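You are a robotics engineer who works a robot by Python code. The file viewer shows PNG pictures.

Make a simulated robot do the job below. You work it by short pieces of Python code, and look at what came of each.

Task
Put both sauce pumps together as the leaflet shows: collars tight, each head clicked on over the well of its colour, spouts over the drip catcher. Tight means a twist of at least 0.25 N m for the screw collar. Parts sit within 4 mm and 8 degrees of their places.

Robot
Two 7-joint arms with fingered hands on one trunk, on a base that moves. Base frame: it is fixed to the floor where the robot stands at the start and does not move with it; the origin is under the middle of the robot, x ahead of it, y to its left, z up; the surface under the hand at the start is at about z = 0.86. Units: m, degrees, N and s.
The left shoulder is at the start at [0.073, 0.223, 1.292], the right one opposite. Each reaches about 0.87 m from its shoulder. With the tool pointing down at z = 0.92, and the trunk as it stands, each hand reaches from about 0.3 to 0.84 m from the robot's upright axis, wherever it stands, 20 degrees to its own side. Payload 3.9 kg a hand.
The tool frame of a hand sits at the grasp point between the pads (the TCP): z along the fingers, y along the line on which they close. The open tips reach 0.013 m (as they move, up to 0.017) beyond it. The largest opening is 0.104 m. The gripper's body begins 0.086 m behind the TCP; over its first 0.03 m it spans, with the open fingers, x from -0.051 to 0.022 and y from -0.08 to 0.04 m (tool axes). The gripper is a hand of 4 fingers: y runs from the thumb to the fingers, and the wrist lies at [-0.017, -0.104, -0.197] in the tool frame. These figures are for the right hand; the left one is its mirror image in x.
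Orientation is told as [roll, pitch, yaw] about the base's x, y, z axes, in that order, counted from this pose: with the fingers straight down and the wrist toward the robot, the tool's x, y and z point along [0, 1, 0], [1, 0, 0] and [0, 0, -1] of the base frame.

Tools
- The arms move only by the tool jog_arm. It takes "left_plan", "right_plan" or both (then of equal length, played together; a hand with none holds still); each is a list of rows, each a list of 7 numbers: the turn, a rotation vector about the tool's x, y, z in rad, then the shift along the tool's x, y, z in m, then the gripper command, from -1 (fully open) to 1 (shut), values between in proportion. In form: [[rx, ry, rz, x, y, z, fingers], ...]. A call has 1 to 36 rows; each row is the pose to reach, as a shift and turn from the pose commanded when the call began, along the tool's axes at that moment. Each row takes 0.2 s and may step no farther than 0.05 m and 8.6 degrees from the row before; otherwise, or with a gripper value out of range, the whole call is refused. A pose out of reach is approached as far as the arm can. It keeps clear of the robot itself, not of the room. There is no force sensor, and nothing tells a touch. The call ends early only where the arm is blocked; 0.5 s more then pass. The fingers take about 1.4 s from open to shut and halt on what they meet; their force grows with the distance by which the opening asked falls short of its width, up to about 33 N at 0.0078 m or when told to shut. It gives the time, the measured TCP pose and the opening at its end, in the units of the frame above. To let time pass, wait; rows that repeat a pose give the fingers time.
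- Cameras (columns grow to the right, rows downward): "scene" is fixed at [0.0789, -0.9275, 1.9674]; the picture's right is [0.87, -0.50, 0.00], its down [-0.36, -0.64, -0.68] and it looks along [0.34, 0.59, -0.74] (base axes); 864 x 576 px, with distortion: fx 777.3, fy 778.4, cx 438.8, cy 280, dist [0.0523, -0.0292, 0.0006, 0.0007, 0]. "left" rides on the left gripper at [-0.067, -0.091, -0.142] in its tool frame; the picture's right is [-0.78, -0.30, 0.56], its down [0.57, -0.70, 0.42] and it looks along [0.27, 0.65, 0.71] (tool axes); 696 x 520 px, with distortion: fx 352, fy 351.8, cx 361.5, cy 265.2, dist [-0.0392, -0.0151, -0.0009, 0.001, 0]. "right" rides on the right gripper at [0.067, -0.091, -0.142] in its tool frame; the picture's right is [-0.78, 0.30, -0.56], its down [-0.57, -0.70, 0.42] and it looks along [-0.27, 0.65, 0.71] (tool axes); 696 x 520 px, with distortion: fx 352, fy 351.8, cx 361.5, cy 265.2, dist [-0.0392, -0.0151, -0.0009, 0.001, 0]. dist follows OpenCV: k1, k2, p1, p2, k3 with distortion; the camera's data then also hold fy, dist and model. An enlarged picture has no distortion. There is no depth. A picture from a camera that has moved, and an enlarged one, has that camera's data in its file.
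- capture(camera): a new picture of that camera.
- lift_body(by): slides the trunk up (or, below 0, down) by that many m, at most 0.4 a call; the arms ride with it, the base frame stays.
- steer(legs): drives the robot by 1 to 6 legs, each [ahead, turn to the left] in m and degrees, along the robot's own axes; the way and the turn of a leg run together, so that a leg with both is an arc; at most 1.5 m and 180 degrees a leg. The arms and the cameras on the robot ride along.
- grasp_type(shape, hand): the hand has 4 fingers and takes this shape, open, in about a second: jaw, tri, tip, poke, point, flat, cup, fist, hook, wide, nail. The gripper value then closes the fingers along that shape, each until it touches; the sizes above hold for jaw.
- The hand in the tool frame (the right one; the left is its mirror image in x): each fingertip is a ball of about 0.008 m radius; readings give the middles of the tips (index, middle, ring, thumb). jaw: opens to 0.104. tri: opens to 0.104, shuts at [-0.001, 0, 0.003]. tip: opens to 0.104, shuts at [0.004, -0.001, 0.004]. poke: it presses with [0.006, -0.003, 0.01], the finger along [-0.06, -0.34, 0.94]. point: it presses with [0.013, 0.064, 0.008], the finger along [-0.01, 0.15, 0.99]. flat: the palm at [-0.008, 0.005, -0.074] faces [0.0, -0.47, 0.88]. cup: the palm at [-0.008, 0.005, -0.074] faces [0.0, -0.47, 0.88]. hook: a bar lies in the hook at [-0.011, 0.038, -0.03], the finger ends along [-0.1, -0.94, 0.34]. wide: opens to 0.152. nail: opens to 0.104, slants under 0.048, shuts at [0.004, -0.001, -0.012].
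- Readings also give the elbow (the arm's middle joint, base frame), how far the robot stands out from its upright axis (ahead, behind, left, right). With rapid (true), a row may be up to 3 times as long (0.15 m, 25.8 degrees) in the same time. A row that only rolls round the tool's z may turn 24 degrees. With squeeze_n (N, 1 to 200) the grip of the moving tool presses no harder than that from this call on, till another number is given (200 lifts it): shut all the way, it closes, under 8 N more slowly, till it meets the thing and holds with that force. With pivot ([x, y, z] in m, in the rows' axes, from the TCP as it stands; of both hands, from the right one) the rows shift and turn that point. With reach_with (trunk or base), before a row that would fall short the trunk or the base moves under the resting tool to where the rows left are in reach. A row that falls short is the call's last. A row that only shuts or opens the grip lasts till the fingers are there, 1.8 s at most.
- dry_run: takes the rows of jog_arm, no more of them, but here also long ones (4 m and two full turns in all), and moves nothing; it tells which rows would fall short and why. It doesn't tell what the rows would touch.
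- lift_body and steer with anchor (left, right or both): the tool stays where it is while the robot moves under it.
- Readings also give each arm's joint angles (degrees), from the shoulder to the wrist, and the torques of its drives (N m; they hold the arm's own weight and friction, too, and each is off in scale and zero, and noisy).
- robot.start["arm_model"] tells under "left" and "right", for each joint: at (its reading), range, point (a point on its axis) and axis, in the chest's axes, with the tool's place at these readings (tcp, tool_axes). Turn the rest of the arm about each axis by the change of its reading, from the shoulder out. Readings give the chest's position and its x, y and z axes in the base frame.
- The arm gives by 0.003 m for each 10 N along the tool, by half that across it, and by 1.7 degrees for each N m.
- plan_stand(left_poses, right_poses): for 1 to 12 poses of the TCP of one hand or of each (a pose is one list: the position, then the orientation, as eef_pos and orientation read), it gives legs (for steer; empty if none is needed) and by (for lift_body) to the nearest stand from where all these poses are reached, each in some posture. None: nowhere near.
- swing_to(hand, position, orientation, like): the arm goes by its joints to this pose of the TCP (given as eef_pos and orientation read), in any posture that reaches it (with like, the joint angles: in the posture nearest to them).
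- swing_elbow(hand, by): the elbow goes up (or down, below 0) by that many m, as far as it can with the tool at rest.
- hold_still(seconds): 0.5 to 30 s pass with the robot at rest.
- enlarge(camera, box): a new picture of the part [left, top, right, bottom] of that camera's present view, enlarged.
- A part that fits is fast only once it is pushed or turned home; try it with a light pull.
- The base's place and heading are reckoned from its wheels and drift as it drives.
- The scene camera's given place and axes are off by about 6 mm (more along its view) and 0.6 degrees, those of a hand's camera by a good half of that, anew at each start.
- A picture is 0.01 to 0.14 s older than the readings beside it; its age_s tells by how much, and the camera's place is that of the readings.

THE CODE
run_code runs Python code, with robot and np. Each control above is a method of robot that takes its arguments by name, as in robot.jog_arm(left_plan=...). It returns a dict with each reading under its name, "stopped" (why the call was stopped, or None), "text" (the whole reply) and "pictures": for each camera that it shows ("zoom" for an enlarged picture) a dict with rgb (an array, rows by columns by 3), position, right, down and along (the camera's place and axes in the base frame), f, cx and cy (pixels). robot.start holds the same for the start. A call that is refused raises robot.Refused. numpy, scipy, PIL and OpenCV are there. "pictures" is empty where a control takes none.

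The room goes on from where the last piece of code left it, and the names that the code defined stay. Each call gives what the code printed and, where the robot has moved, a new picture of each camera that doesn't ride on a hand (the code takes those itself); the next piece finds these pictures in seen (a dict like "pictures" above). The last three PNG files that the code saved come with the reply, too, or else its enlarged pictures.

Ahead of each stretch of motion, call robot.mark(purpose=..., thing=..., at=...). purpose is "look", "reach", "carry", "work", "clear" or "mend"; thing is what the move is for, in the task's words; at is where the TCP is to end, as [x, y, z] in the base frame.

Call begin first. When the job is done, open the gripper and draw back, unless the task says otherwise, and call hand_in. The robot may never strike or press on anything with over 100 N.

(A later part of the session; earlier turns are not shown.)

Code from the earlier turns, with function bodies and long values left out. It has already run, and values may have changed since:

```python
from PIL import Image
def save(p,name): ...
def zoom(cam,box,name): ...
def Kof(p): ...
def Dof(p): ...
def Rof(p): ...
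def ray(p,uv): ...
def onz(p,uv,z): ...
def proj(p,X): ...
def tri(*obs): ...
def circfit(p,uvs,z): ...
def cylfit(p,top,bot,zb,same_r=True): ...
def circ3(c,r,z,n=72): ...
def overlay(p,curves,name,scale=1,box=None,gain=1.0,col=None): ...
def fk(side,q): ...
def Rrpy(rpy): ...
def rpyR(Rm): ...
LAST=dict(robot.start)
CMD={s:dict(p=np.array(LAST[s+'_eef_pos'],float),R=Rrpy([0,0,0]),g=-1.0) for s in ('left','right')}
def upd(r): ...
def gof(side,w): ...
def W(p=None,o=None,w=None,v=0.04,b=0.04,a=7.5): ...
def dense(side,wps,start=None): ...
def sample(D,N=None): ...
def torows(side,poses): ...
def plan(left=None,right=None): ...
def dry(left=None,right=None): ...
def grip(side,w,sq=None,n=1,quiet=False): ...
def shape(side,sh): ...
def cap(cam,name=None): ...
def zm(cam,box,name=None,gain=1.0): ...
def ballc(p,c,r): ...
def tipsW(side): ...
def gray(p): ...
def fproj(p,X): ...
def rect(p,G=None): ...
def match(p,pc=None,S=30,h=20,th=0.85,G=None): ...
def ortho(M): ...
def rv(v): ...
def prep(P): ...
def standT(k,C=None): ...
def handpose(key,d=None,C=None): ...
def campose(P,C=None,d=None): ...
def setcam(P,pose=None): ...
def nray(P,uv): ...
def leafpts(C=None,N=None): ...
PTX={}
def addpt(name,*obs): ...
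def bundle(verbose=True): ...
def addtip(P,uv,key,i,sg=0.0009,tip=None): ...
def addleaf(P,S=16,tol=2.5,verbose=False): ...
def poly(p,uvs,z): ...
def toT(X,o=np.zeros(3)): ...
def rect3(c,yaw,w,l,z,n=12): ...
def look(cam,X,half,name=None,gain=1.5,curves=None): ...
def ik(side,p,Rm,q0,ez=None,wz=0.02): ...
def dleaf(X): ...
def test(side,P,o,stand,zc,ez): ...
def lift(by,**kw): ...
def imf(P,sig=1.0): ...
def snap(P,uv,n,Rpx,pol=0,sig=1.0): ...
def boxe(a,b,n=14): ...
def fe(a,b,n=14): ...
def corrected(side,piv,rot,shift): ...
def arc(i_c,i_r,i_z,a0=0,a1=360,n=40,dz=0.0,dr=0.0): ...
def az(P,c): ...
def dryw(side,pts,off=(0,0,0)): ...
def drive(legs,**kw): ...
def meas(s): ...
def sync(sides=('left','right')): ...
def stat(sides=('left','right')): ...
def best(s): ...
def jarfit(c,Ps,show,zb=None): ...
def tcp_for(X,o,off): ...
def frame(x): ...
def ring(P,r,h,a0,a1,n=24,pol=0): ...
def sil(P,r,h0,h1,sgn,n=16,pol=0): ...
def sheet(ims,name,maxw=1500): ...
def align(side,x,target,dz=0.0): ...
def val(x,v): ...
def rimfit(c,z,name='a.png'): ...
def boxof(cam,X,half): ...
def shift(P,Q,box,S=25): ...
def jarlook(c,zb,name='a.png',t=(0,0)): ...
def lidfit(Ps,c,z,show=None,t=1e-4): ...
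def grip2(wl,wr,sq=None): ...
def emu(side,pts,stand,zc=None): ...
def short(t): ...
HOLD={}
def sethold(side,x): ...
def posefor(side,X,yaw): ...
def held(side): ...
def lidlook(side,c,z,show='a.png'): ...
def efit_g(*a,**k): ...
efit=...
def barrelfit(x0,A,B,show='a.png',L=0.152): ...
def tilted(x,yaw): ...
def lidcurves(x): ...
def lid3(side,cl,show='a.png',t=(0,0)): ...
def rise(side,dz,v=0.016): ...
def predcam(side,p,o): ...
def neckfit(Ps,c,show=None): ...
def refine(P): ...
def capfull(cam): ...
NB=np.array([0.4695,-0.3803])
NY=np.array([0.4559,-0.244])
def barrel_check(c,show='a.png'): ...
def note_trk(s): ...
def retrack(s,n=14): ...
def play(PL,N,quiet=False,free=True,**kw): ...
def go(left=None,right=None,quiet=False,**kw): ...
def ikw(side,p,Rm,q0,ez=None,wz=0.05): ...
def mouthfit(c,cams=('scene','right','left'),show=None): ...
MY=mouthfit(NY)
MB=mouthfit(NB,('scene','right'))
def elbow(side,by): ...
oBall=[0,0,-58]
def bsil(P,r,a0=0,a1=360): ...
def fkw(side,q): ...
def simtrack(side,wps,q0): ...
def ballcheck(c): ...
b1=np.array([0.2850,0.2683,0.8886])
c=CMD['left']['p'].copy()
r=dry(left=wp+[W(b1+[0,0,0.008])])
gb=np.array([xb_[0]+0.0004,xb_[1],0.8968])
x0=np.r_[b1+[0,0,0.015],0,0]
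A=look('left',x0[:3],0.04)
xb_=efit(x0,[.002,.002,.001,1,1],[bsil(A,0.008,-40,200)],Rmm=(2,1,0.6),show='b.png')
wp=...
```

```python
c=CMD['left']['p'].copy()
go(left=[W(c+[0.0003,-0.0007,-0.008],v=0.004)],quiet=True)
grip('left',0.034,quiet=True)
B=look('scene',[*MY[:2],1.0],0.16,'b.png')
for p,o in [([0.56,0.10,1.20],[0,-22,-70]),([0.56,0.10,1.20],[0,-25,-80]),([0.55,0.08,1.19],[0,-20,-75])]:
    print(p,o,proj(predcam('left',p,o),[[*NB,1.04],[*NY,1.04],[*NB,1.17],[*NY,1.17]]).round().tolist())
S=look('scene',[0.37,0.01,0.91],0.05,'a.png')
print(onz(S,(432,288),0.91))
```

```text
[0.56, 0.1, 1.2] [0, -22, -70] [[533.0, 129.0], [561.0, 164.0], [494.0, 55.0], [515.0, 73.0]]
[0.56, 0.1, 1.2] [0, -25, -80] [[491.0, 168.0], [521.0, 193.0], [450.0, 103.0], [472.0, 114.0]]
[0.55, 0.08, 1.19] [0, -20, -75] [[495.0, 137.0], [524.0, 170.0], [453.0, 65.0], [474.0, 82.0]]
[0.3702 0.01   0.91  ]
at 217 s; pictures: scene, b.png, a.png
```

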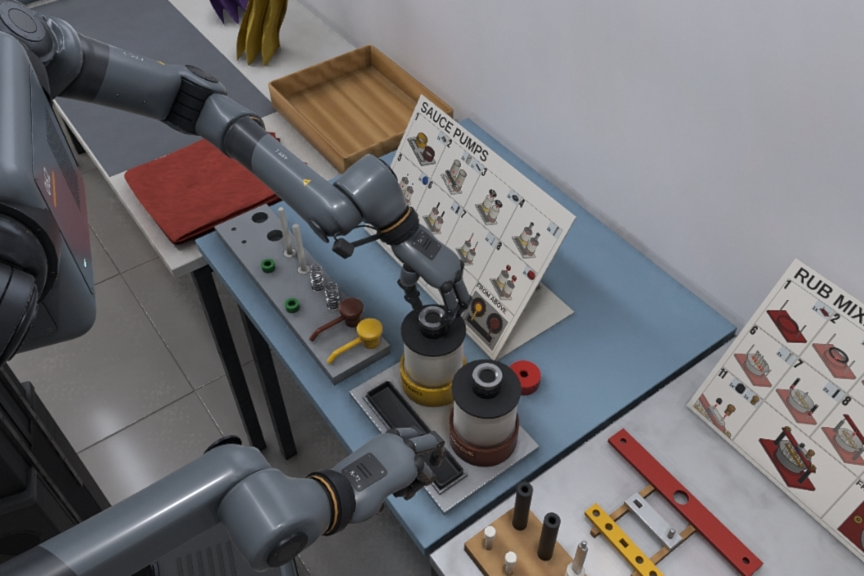

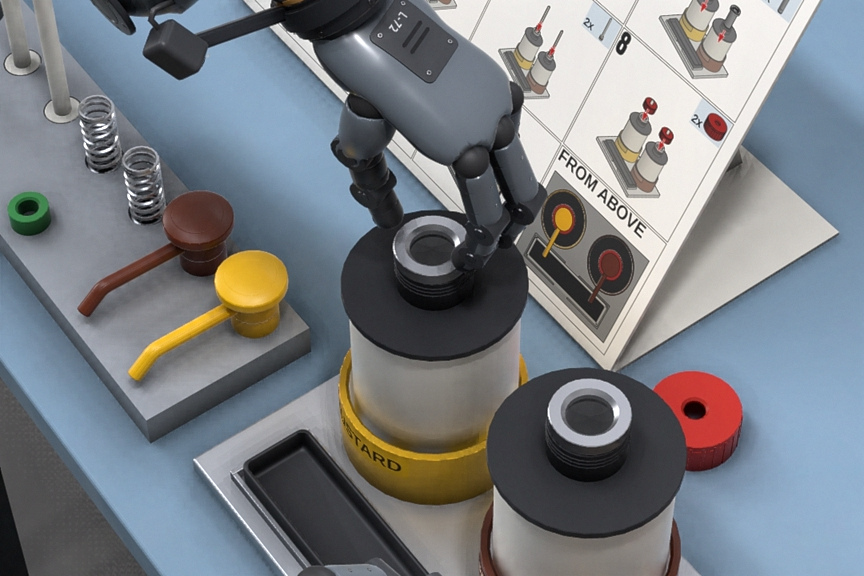

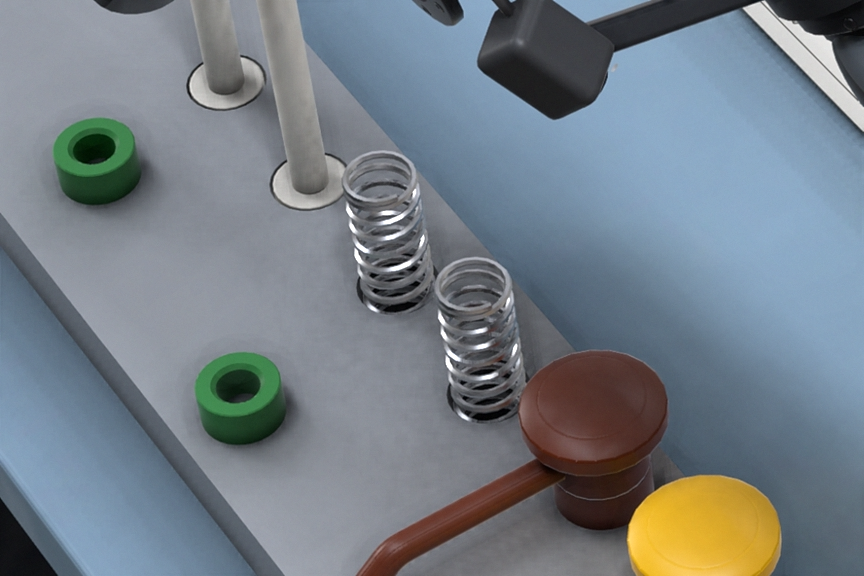

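```python
OBS=([0.56,0.11,1.20],[0,-22,-70])
s2=onz(S,(474,281),0.933); s1=onz(S,(380,177),0.933); print(s1,s2)
oS=[0,0,20]
robot.mark(purpose='reach',thing='spring',at=list(s2-[0,0,0.004]))
c=CMD['left']['p'].copy()
wl=[W(c+[0,0.005,0.06],v=0.015,b=0.02),W([0.52,-0.05,1.18],[0,-12,-62],b=0.06),W(*OBS)]
wr=[W([0.29,-0.42,1.11],[0,-15,12],0.05,v=0.012,b=0.05),W([0.35,-0.10,1.06],oS,0.042,b=0.06),W(s2+[0,0,0.07],b=0.025),W(s2+[0,0,0.035],v=0.012)]
r=dry(left=wl,right=wr)
dryw('right',[(s2-[0,0,0.004],oS),(s1-[0,0,0.004],oS),([0.3565,0.151,1.05],[0,0,35]),([0.3565,0.151,0.99],[0,0,35]),([0.3057,0.1315,0.9],[0,0,45])])
```

```text
[0.3689 0.0394 0.933 ] [ 0.3759 -0.0139  0.933 ]
22 rows: every row is in reach
left fingertips at the last pose, as now bent (base frame): [[0.56, 0.083, 1.205], [0.58, 0.089, 1.206], [0.58, 0.144, 1.248], [0.553, 0.13, 1.188]]
right fingertips at the last pose, as now bent (base frame): [[0.413, 0.01, 0.964], [0.42, -0.011, 0.964], [0.379, -0.046, 1.022], [0.335, -0.03, 0.965]]
right hand would fall short: row 3, 4, 5 (row 3: the arm would meet the robot's body; short by 0.122 m and 12.0 degrees; another posture of the arm reaches the last pose; with reach_with the robot looks for a place from which the rows are in reach)
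at 217 s; pictures: scene
```

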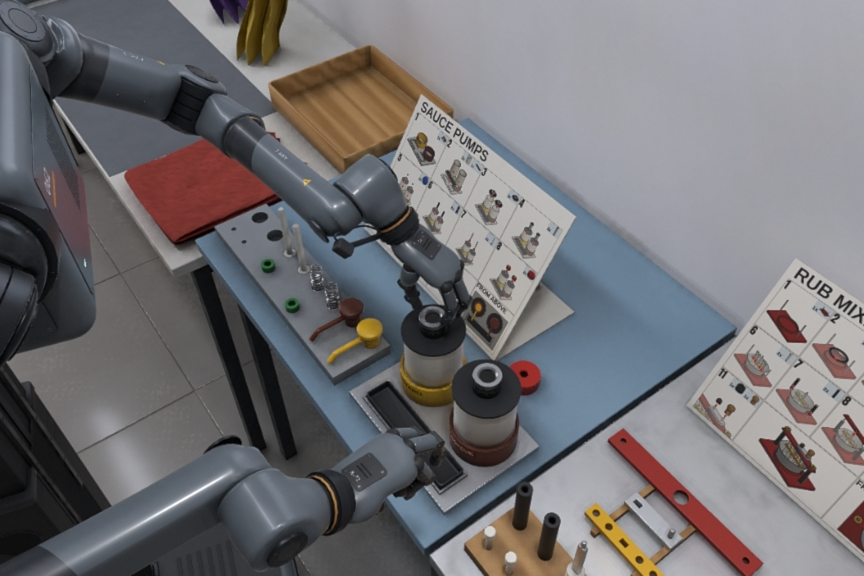

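```python
go(left=wl,right=wr); print(retrack('right'))
cv=[circ3(s2,0.011,0.933),circ3(s1,0.011,0.933)]
A=look('right',s2-[0,-0.01,0.015],0.05,'a.png',curves=cv); Lc=look('left',s2-[0,-0.01,0.015],0.05,'b.png',curves=cv); save(capfull('left'),'c.png')
dryw('right',[(s2-[0,0,0.004],oS),(s1-[0,0,0.004],oS),([0.3565,0.151,1.05],[0,0,35]),([0.3565,0.151,0.99],[0,0,35]),([0.3057,0.1315,0.9],[0,0,45])])
```

```text
left pos [0.5604 0.1115 1.2002] o [  0.  -21.9 -70.2] w 0.0336 err mm [0.4 1.5 0.2] deg [ 0.1  0.  -0.2]
   q [22.3, 68.8, -15.1, 91.5, 118.3, -59.2, -57.6] elbow [0.1774, 0.3454, 1.353] tau [12.0, 15.35, 6.77, 2.51, 0.09, 0.34, -0.17]
right pos [ 0.3756 -0.0141  0.9686] o [ 0.  -0.1 20.2] w 0.041 err mm [-0.3 -0.2  0.6] deg [ 0.  -0.1  0.2]
   q [22.3, 5.5, -69.2, 86.3, -6.0, -62.6, 51.3] elbow [0.0739, -0.3427, 1.1748] tau [8.64, -5.51, 3.46, 9.91, -1.28, 0.39, 0.04]
t 222.0 chest z 1.4407 stopped None
(array([-0.1, -0. ,  0.1]), array([ 0.01, -0.  ,  0.02]))
every row is in reach
at 222 s; pictures: scene, a.png, b.png, c.png
```

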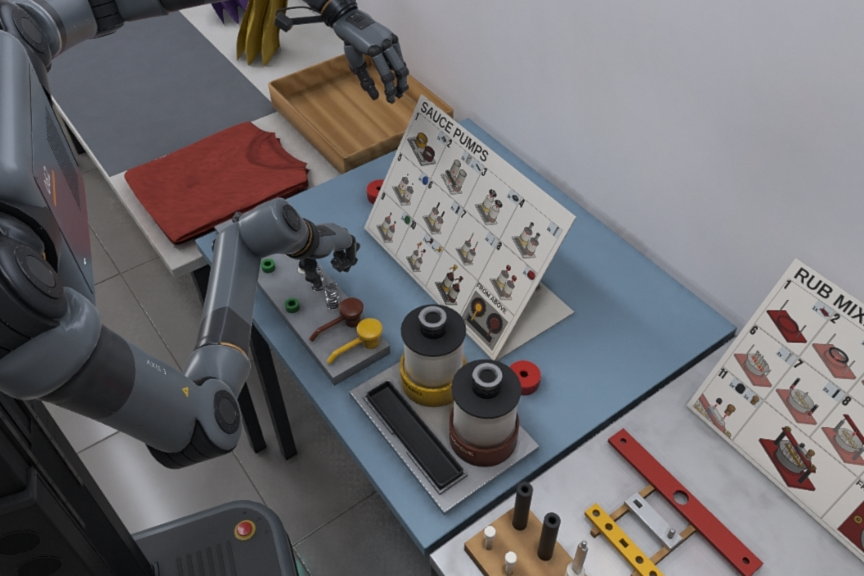

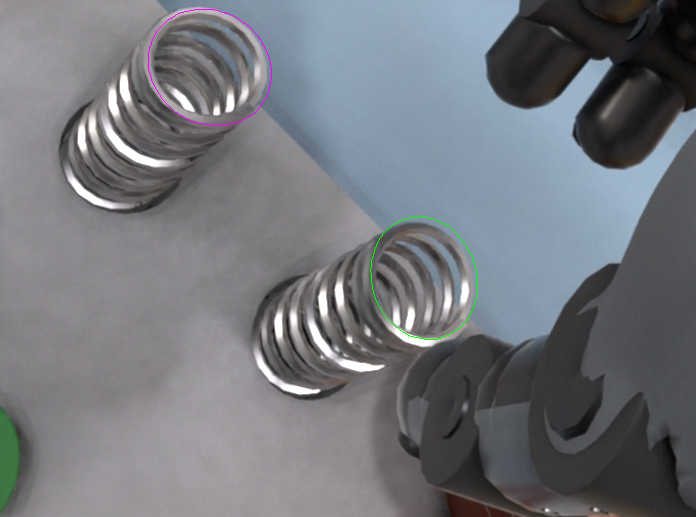

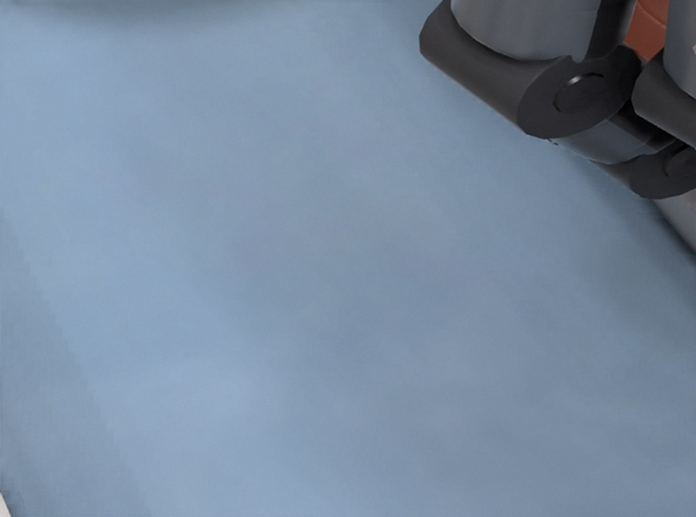

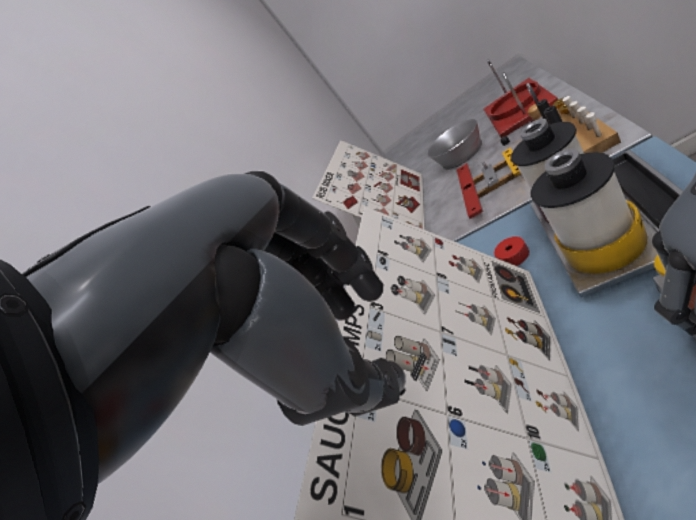

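```python
s2,e=tri((A,(418,285)),(S,(474,281))); s1,e1=tri((A,(206,67)),(S,(380,177))); print(s2,e,s1,e1)
gS=np.array([s2[0],s2[1]+0.0003,s2[2]-0.005])
go(right=[W(gS,v=0.012)],quiet=True)
grip('right',0.0,sq=10)
robot.mark(purpose='carry',thing='spring',at=[*MB[:2],1.058])
rise('right',0.045,v=0.012); print(LAST['right_fingertips'],LAST['right_width'])
x0=s2+[0,0,0.045]; cv=[circ3(x0,0.011,x0[2]),circ3(x0,0.011,x0[2]-0.068)]
A=look('right',x0-[0,0,0.03],0.045,'a.png',curves=cv); B=look('scene',x0-[0,0,0.03],0.05,'b.png',curves=cv)
```

```text
[ 0.3751 -0.0139  0.9323] [0.0009782800011359314, 0.0009782800011359154] [0.3689 0.0401 0.932 ] [0.00034462337503042036, 0.00034462337503038214]
right pos [ 0.3742 -0.0141  0.9268] o [ 0.  -0.1 20.1] w 0.0137 err mm [-1.  -0.5 -0.5] deg [ 0.  -0.1  0.1]
   q [22.1, 4.3, -71.2, 78.3, -8.0, -55.9, 54.7] elbow [0.0741, -0.3367, 1.1751] tau [9.02, -6.16, 3.06, 8.95, -1.16, 0.43, 0.04]
t 225.0 chest z 1.4412 stopped None
   tips [[0.0077, 0.0134, 0.004], [-0.0105, 0.0152, 0.0039], [-0.0299, -0.0067, -0.054], [0.0, -0.0184, 0.0027]]
[[0.0077, 0.0134, 0.004], [-0.0104, 0.015, 0.0027], [-0.0301, -0.0049, -0.0641], [-0.0017, -0.0165, 0.0031]] 0.0138
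at 226 s; pictures: scene, a.png, b.png
```

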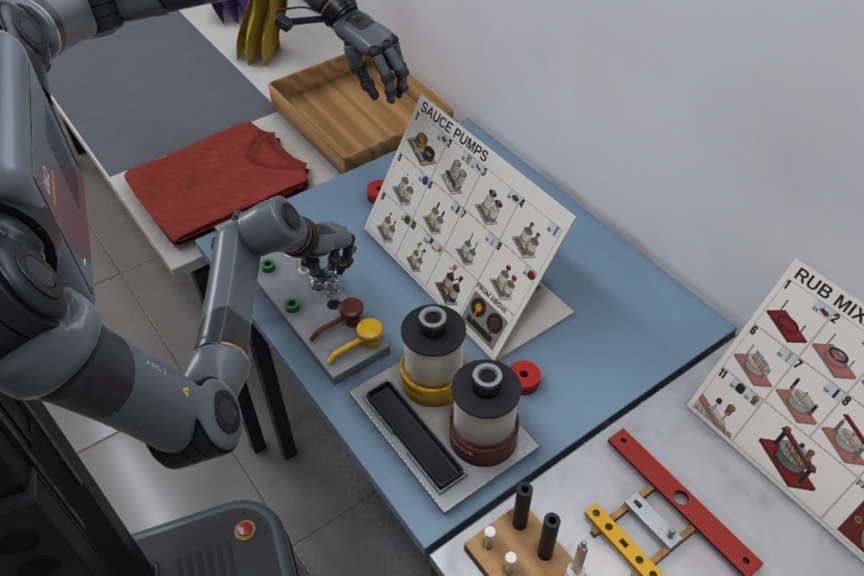

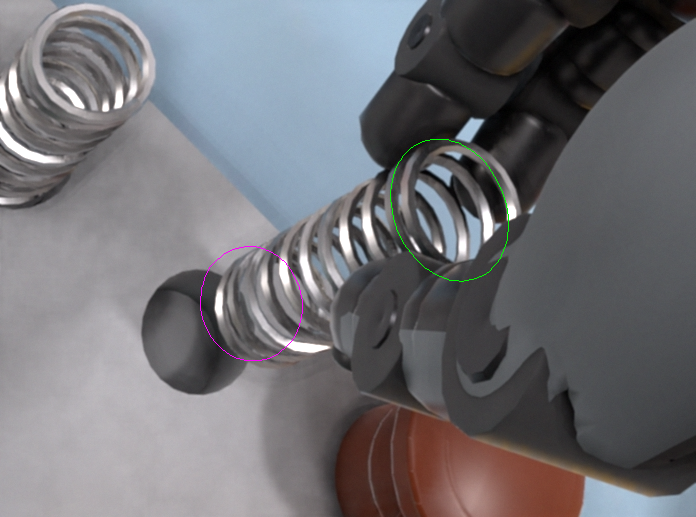

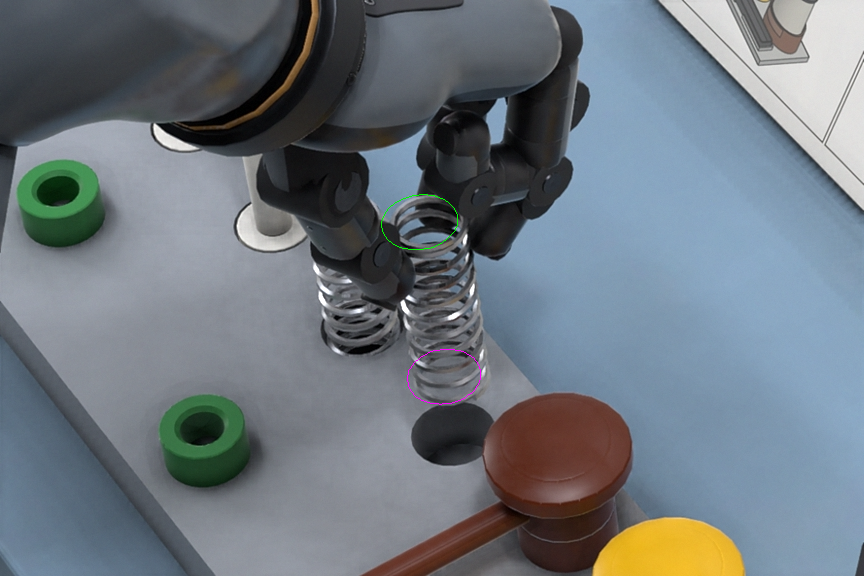

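```python
LS=0.066
sethold('right',np.r_[x0+[0.001,-0.0017,0],0,0])
p1,R1_=posefor('right',[*MB[:2],1.0393+LS+0.007],5)
go(right=[W([0.385,-0.04,1.10],b=0.05),W([0.43,-0.22,1.15],[0,0,10],b=0.06),W(p1+[0,0.015,0.03],R1_,b=0.025),W(p1,v=0.008)]); print(retrack('right'))
def views3(X,half=(0.04,0.05,0.045),cams=('right','scene','left')): return [look(c,X,h) for c,h in zip(cams,half)]
def show3(Ps,cv,name='a.png',gain=1.4):
    ims=[]
    for P in Ps: overlay(P,cv,'tmp.bmp',gain=gain); ims.append(Image.open('tmp.bmp').copy())
    sheet(ims,name)
def axring(x,r,h):
    e1,e2,a=frame(x); t=np.linspace(0,2*np.pi,73)[:,None]; return x[:3]+h*a+r*(np.cos(t)*e1+np.sin(t)*e2)
xh=held('right'); Ps=views3(np.r_[MB[:2],1.058]); print(xh)
show3(Ps,[axring(xh,0.011,-LS),circ3(MB,0.0148,1.0393),axring(xh,0.011,0)])
```

```text
in hand [-2.1594 -0.5602 -5.5888] [-0.0012  0.0014 -1.    ]
right pos [ 0.469  -0.3782  1.1067] o [-0.1 -0.2  5. ] w 0.0131 err mm [-1.1 -0.8 -0. ] deg [-0.  -0.1 -0. ]
   q [19.5, 41.0, -30.5, 110.5, 28.5, -68.8, 29.7] elbow [0.0399, -0.5178, 1.2388] tau [12.19, 4.51, 6.33, 7.48, -1.21, 0.64, 0.0]
t 230.2 chest z 1.4407 stopped None
(array([-0.1, -0.1,  0. ]), array([ 0.  , -0.03,  0.  ]))
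[ 0.4699 -0.3802  1.1126 -0.0037 -0.0028]
at 230 s; pictures: scene, a.png
```

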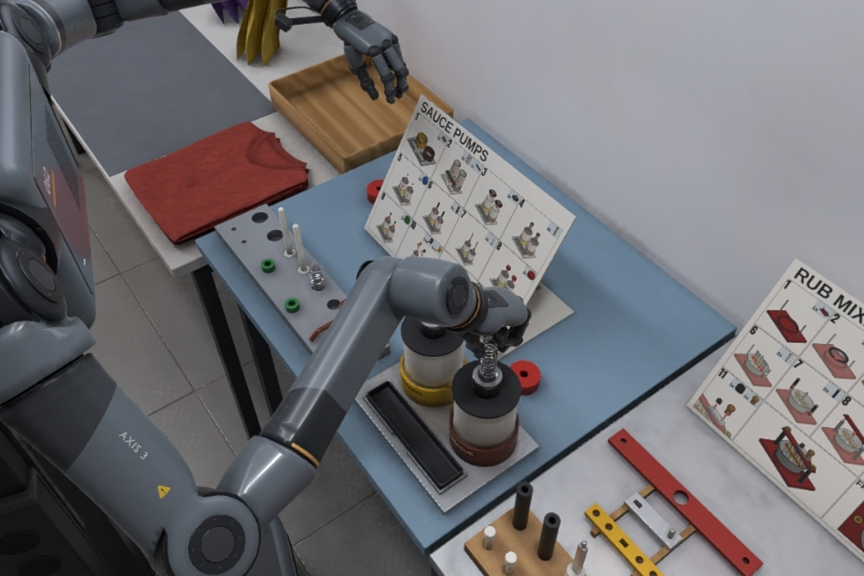

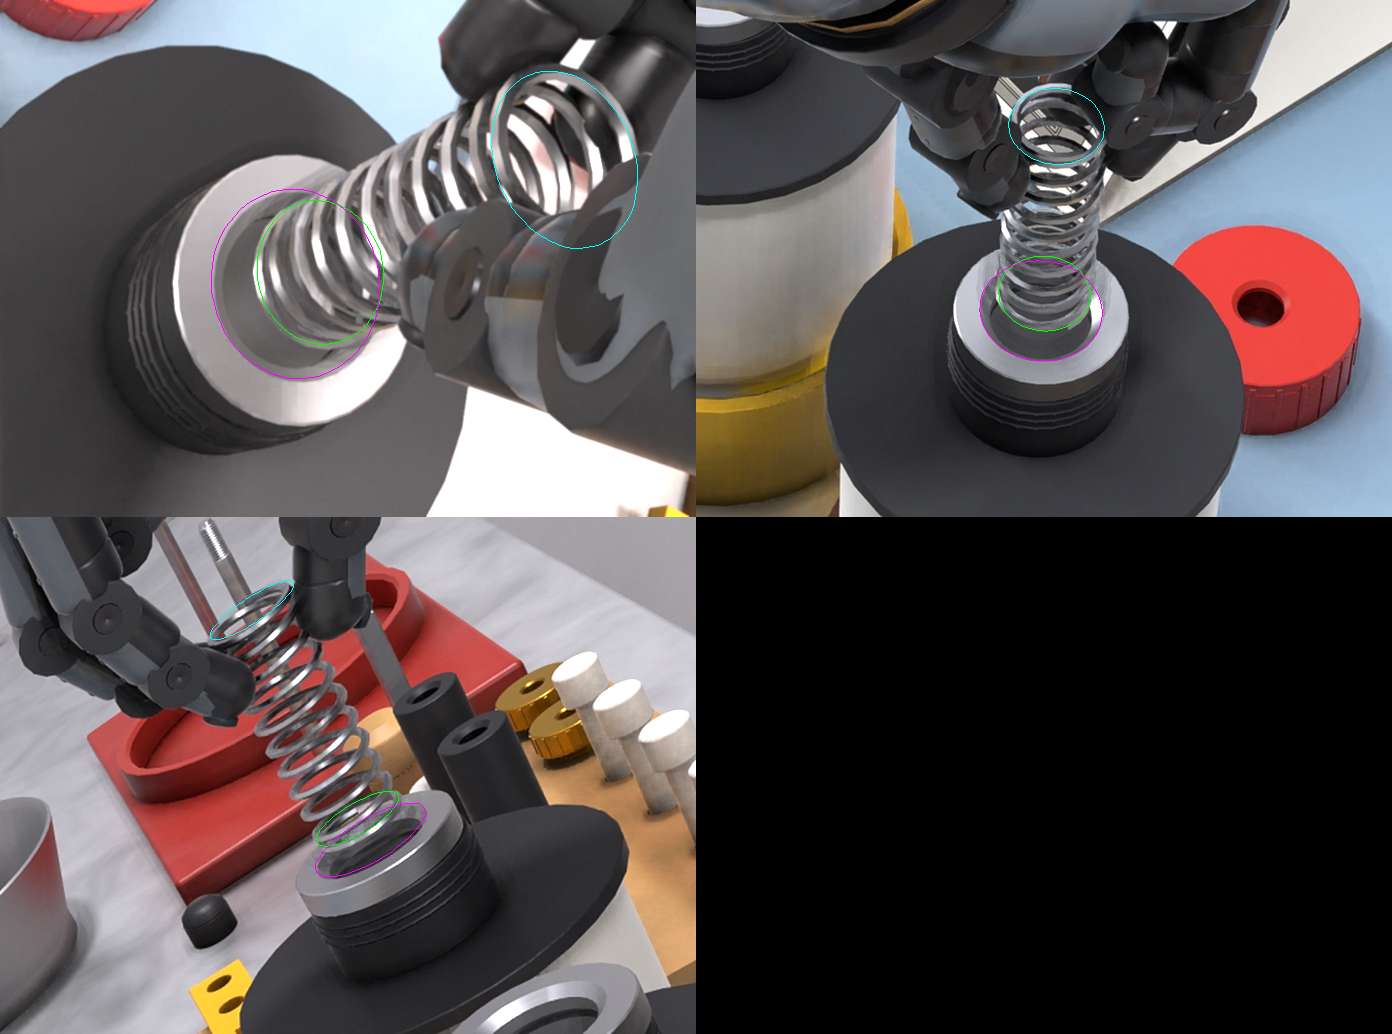

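```python
c=CMD['right']['p'].copy()+[-0.0003,0.0003,0]
go(right=[W(c-[0,0,0.016],v=0.005,b=0),W(c-[0,0,0.051],v=0.012)])
p,_=meas('right')
if abs(p[2]-CMD['right']['p'][2])<0.002:
    Lc=look('left',[*MB[:2],1.05],0.045)
    grip('right',0.042,quiet=True)
    Ps=[Lc,look('left',[*MB[:2],1.05],0.045)]; show3(Ps,[circ3(MB,0.0148,1.0393)])
```

```text
right pos [ 0.469  -0.3781  1.0565] o [-0.1 -0.2  5. ] w 0.0131 err mm [-0.7 -1.   0.8] deg [-0.  -0.1 -0. ]
   q [17.5, 39.6, -33.9, 105.1, 25.0, -61.8, 30.0] elbow [0.0319, -0.5089, 1.2295] tau [12.42, 4.42, 6.44, 7.62, -1.02, 0.63, 0.0]
t 232.2 chest z 1.4407 stopped None
at 234 s; pictures: scene, a.png
```

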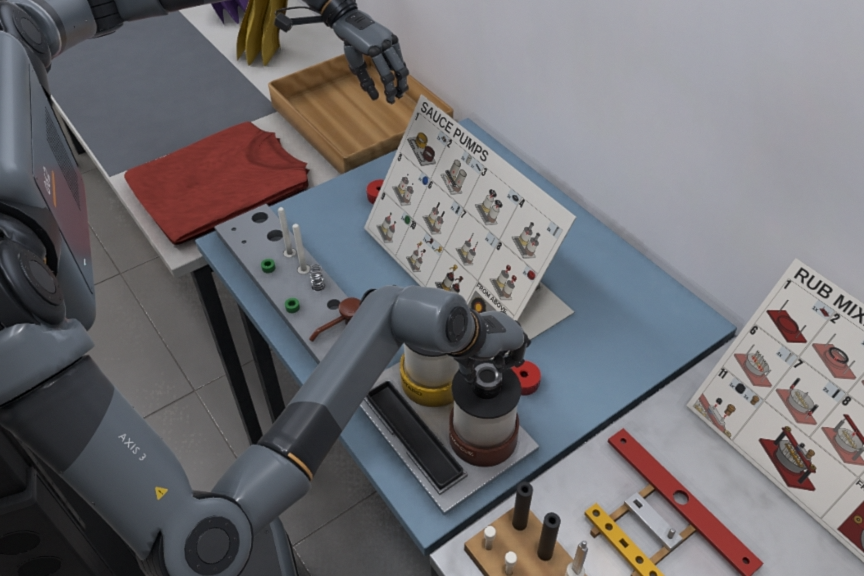

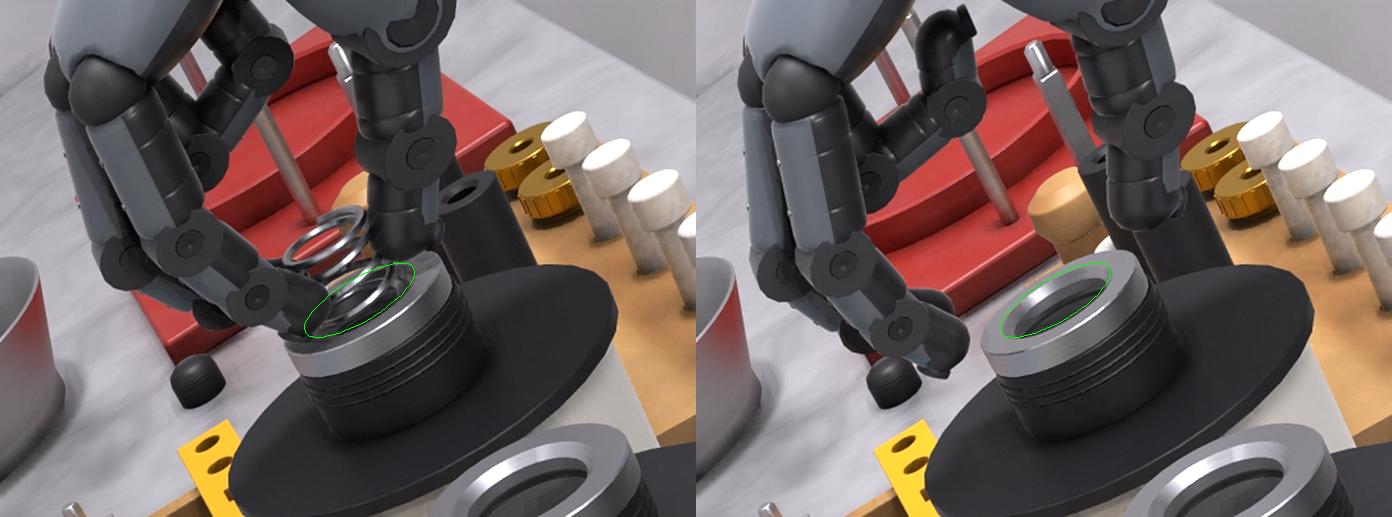

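```python
oS=[0,0,12]; gS=tcp_for([s1[0],s1[1],s1[2]-0.005],oS,[-0.0008,-0.0005,0])
robot.mark(purpose='reach',thing='spring',at=list(gS))
c=CMD['right']['p'].copy()
go(right=[W(c+[0,0.003,0.055],v=0.015,b=0.02),W([0.42,-0.15,1.10],oS,b=0.06),W(gS+[0,-0.005,0.10],b=0.04),W(gS+[0,0,0.035],v=0.015)]); print(retrack('right'))
A=look('right',s1-[0,-0.01,0.0],0.055,'a.png',curves=[circ3(s1,0.011,0.932)])
```

```text
right pos [0.368  0.0402 0.962 ] o [ 0.   0.1 12.1] w 0.0405 err mm [-1.2 -0.8  0. ] deg [-0.   0.1  0.1]
   q [32.5, -1.7, -79.8, 75.8, -4.4, -67.3, 72.1] elbow [0.1142, -0.3053, 1.1942] tau [9.31, -6.43, 4.38, 8.68, -1.34, 0.16, -0.01]
t 238.4 chest z 1.4386 stopped None
(array([-0.3, -0. ,  0.2]), array([-0.01, -0.01, -0.  ]))
at 238 s; pictures: scene, a.png
```

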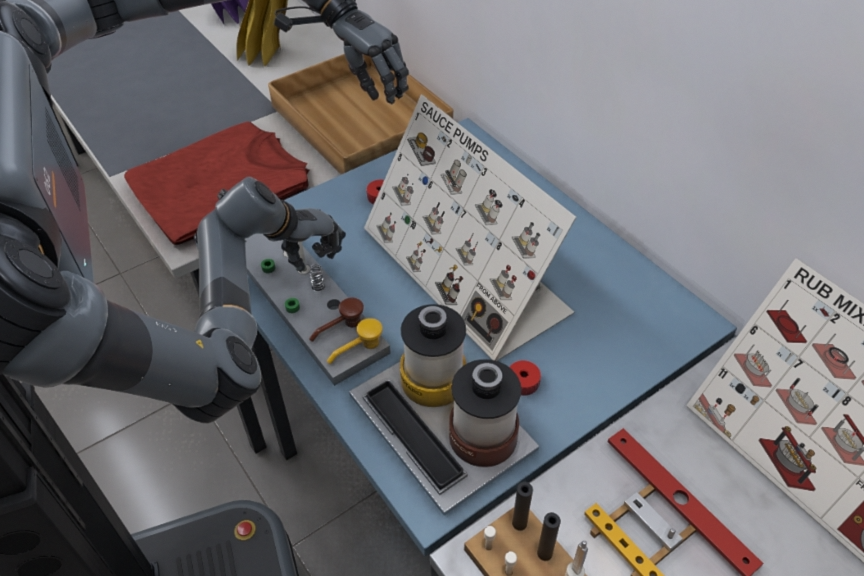

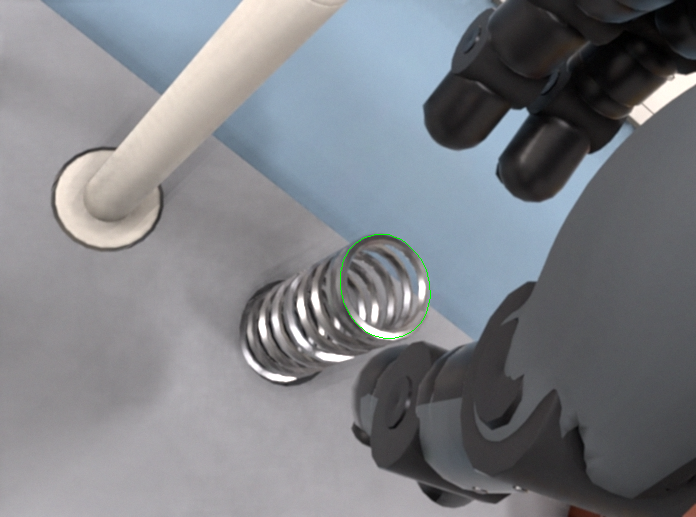

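```python
go(right=[W(gS+[0.0003,0.0003,0],v=0.012)],quiet=True)
grip('right',0.0,sq=10)
robot.mark(purpose='carry',thing='spring',at=[*MY[:2],1.056])
p1,R1_=posefor('right',[*MY[:2],1.0393+LS+0.007],5)
go(right=[W(gS+[0,0,0.05],v=0.012,b=0.01),W([0.38,0.01,1.10],b=0.05),W(p1+[0,0.03,0.035],R1_,b=0.03),W(p1,v=0.008)]); print(retrack('right'))
xh=held('right'); Ps=views3(np.r_[MY[:2],1.058]); print(xh)
show3(Ps,[axring(xh,0.011,-LS),circ3(MY,0.0148,1.0393),axring(xh,0.011,0)])
```

```text
right pos [0.3693 0.0413 0.9271] o [ 0.   0.1 12.1] w 0.0122 err mm [-0.2 -0.   0.1] deg [-0.   0.1  0.1]
   q [36.4, -2.1, -86.2, 69.2, -1.8, -61.9, 79.3] elbow [0.1286, -0.3052, 1.2042] tau [10.14, -6.8, 4.46, 7.63, -1.28, 0.12, 0.05]
t 241.4 chest z 1.439 stopped None
   tips [[0.0082, 0.0135, 0.0043], [-0.0111, 0.0126, 0.0037], [-0.03, -0.0076, -0.0604], [-0.0004, -0.018, 0.0031]]
right pos [ 0.4551 -0.2417  1.1064] o [-0.1 -0.   5.2] w 0.0121 err mm [-0.1  0.3 -0.3] deg [-0.   0.1  0.2]
   q [32.1, 38.7, -52.9, 113.4, 20.1, -73.3, 53.0] elbow [0.0923, -0.5027, 1.2534] tau [12.85, 3.03, 7.19, 7.78, -1.34, 0.5, 0.07]
t 245.8 chest z 1.4402 stopped None
(array([-0.1, -0.1, -0. ]), array([-0.  ,  0.03, -0.  ]))
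[ 0.4556 -0.2442  1.1123 -0.0001 -0.0019]
at 246 s; pictures: scene, a.png
```

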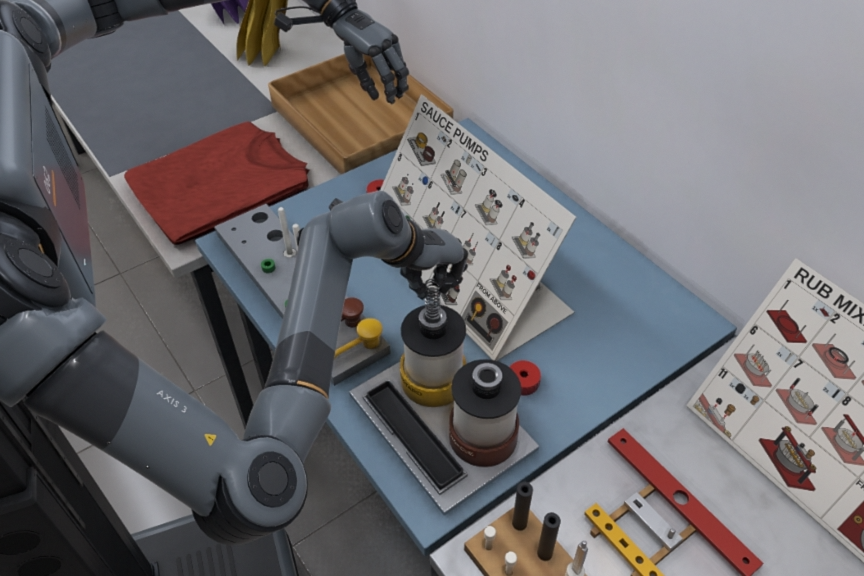

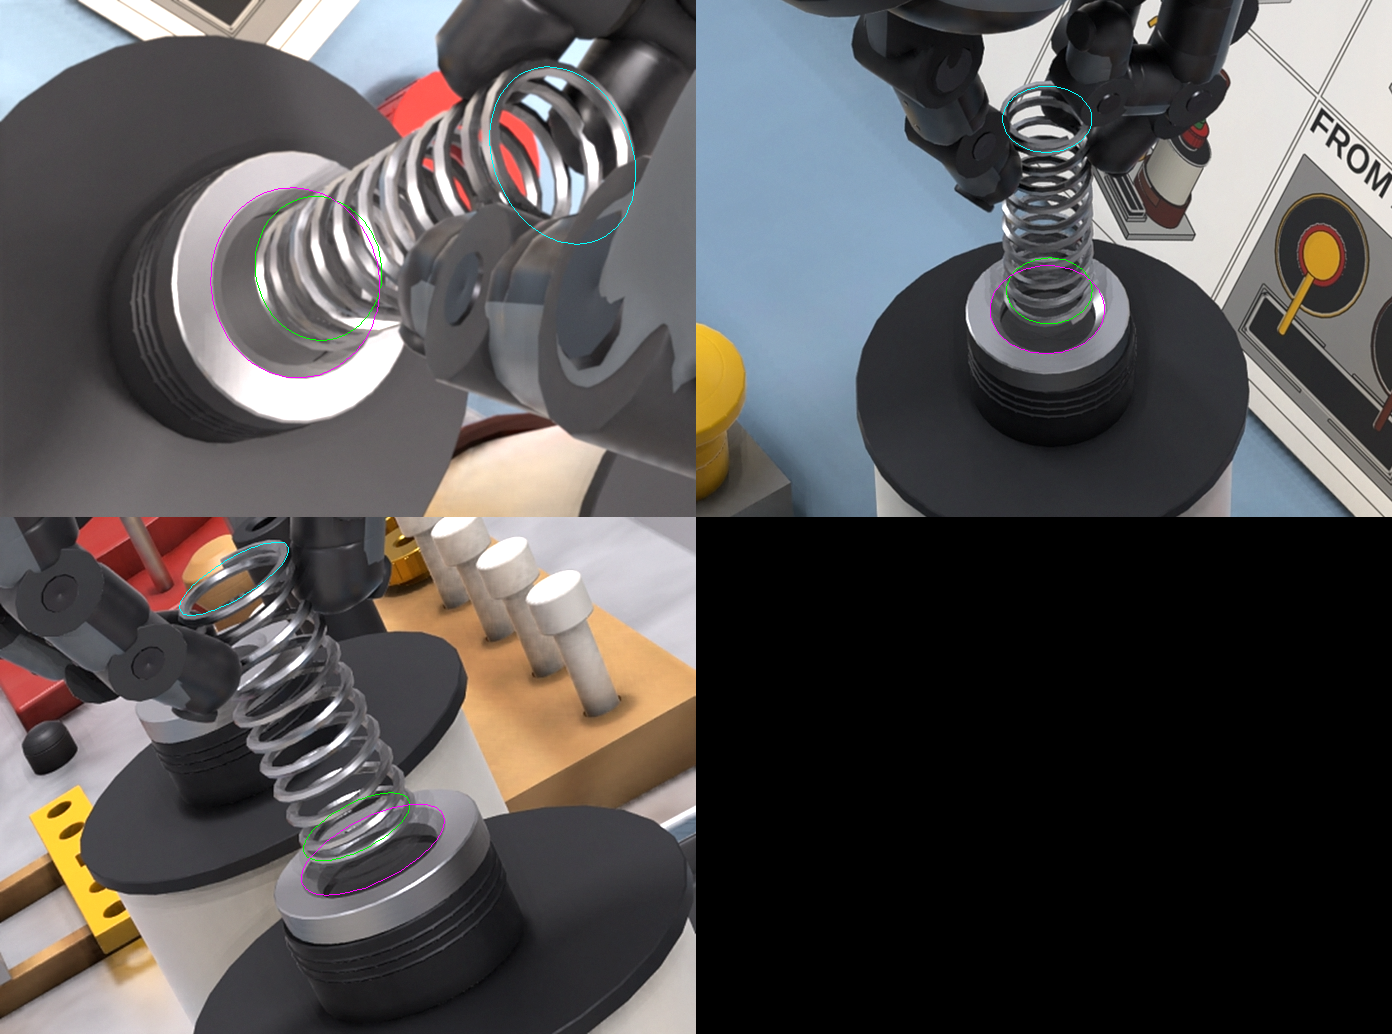

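```python
c=CMD['right']['p'].copy()+[-0.0006,0.0002,0]
go(right=[W(c-[0,0,0.016],v=0.005,b=0),W(c-[0,0,0.0505],v=0.012)])
p,_=meas('right'); assert abs(p[2]-CMD['right']['p'][2])<0.002
grip('right',0.036,quiet=True)
Lc=look('left',[*MY[:2],1.05],0.045,'b.png')
pl2=PTX['pl2top'].copy(); pl1=PTX['pl1top'].copy(); print(pl1,pl2)
oP=[0,0,20]; gP=tcp_for(pl2-[0,0,0.02],oP,[-0.0015,0,0])
robot.mark(purpose='reach',thing='plunger',at=list(gP))
c=CMD['right']['p'].copy()
wp=[W(c+[0,0.003,0.05],v=0.015,b=0.02),W([0.41,-0.08,1.10],oP,b=0.06),W(gP+[0,-0.005,0.10],b=0.035),W(gP+[0,0,0.045],v=0.015)]
r=dry(right=wp+[W(gP)])
if 'fall short' not in r['text']:
    go(right=wp); print(retrack('right'))
    A=look('right',pl2-[0,-0.01,0.04],0.055); B=look('scene',pl2-[0,-0.01,0.05],0.07); show3([A,B],[circ3(pl2,0.0055,pl2[2]),circ3(pl2,0.0115,0.8835),circ3(pl1,0.0055,pl2[2])])
```

```text
right pos [ 0.4555 -0.2418  1.0567] o [-0.1 -0.   5.2] w 0.0115 err mm [1.  0.1 0.5] deg [-0.   0.   0.2]
   q [29.3, 36.7, -55.7, 107.4, 15.4, -67.0, 53.5] elbow [0.087, -0.4963, 1.2364] tau [12.05, 2.69, 6.57, 7.85, -1.32, 0.5, 0.06]
t 247.8 chest z 1.4401 stopped None
[0.3571 0.1499 0.9976] [0.363  0.0959 0.9972]
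18 rows: every row is in reach
right fingertips at the last pose, as now bent (base frame): [[0.385, 0.114, 0.973], [0.392, 0.095, 0.973], [0.367, 0.066, 1.031], [0.338, 0.087, 0.974]]
right pos [0.3617 0.0972 1.0224] o [-0.1  0.1 19.8] w 0.0373 err mm [-0.8 -0.1  0.2] deg [-0.1  0.1 -0.2]
   q [54.5, -3.0, -90.3, 80.3, 15.3, -68.9, 80.1] elbow [0.1923, -0.2921, 1.268] tau [10.77, -3.63, 6.89, 6.75, -1.27, 0.15, 0.01]
t 253.0 chest z 1.4398 stopped None
(array([-0.1, -0. , -0. ]), array([-0.01, -0.01,  0.03]))
at 253 s; pictures: scene, b.png, a.png
```

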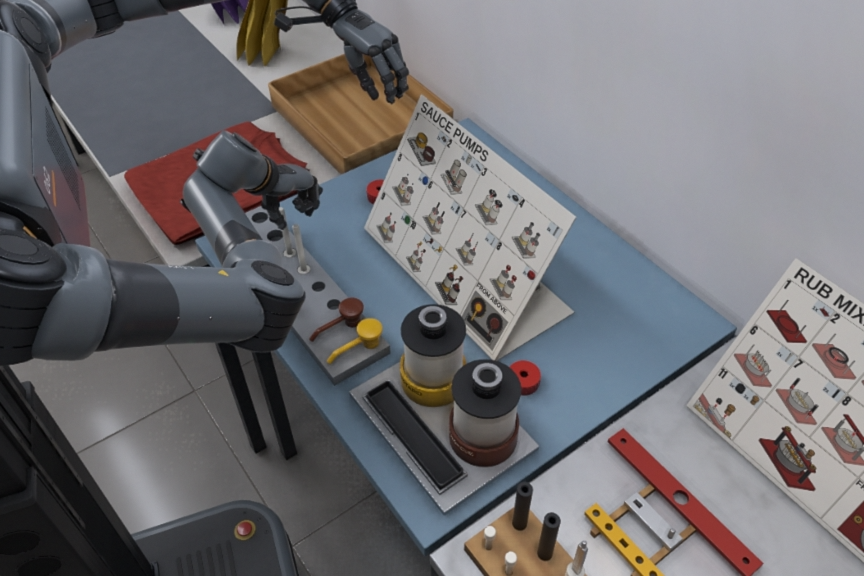

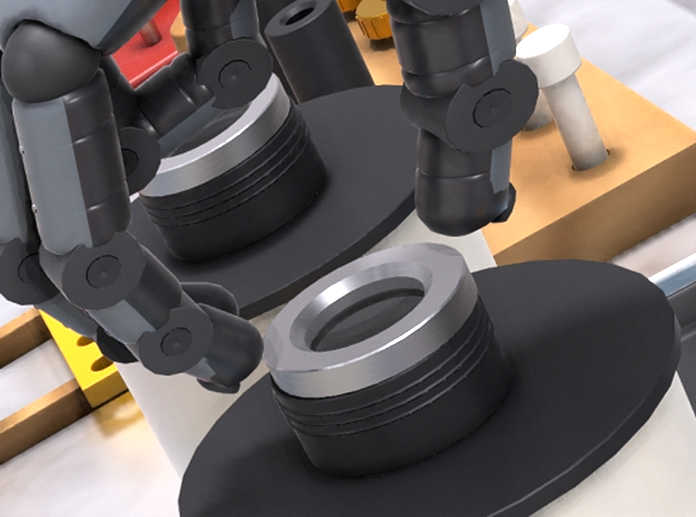

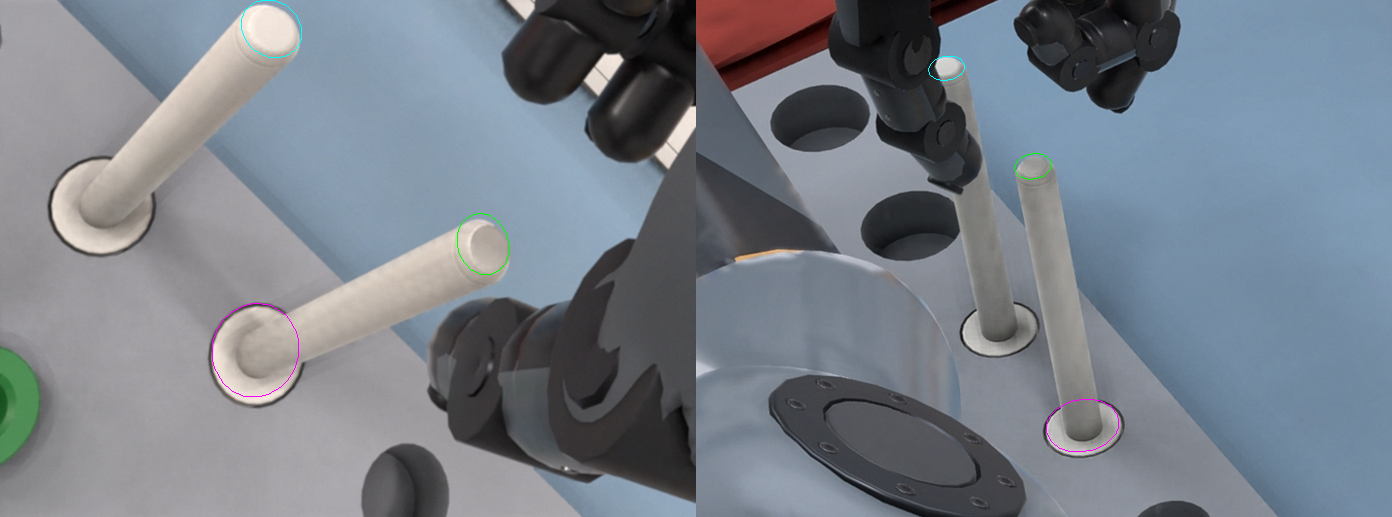

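```python
E=[sil(A,5,-0.09,-0.01,1),sil(A,5,-0.09,-0.01,-1),sil(B,5,-0.09,-0.01,1),sil(B,5,-0.09,-0.01,-1),ring(A,6,7,-100,100),ring(B,6,7,-100,100),ring(A,0.0044,0,0,360)]
xp=efit([*pl2,0,0,0.0058,0.0115,-0.115],[.002,.002,.002,.01,.01,.001,.001,.003],E,Rmm=(1.5,1,0.6)); print(xp)
RR_=xp[5]
gP=tcp_for(xp[:3]-[0,0,0.02],oP,[-0.0015,0,0])
go(right=[W(gP,v=0.014)],quiet=True)
grip('right',0.0,sq=14)
robot.mark(purpose='carry',thing='plunger',at=[*MB[:2],1.09])
rise('right',0.04,v=0.01); print(LAST['right_fingertips'],LAST['right_width'])
x0=np.r_[xp[:3]+[0,0,0.04],xp[3:5]]
A=look('right',x0[:3]-[0,0,0.05],0.05); B=look('scene',x0[:3]-[0,0,0.07],0.07); show3([A,B],[axring(x0,RR_,0),axring(x0,xp[6],xp[7]),axring(x0,xp[6],-0.133)])
```

```text
edges med|r| mm [(16, 0.06), (16, 0.03), (16, 0.02), (16, 0.03), (24, 0.06), (24, 0.06), (24, 0.15)]
[ 0.3629  0.0947  0.9981  0.002  -0.0015  0.006   0.012  -0.1144]
right pos [0.3619 0.0947 0.9786] o [-0.1  0.1 19.8] w 0.0052 err mm [-0.5 -1.4  0.5] deg [-0.1  0.1 -0.2]
   q [58.1, -4.3, -98.7, 74.2, 17.6, -61.5, 87.7] elbow [0.1962, -0.2812, 1.2744] tau [11.21, -3.51, 6.72, 5.12, -1.26, 0.07, 0.05]
t 256.3 chest z 1.439 stopped None
   tips [[0.008, 0.0104, 0.0046], [-0.011, 0.0066, 0.002], [-0.0299, -0.0072, -0.0573], [0.0015, -0.0085, 0.0022]]
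[[0.008, 0.0104, 0.0046], [-0.0114, 0.0033, 0.0019], [-0.0295, -0.0053, -0.064], [-0.0005, -0.0081, 0.0016]] 0.0026
at 258 s; pictures: scene, a.png
```

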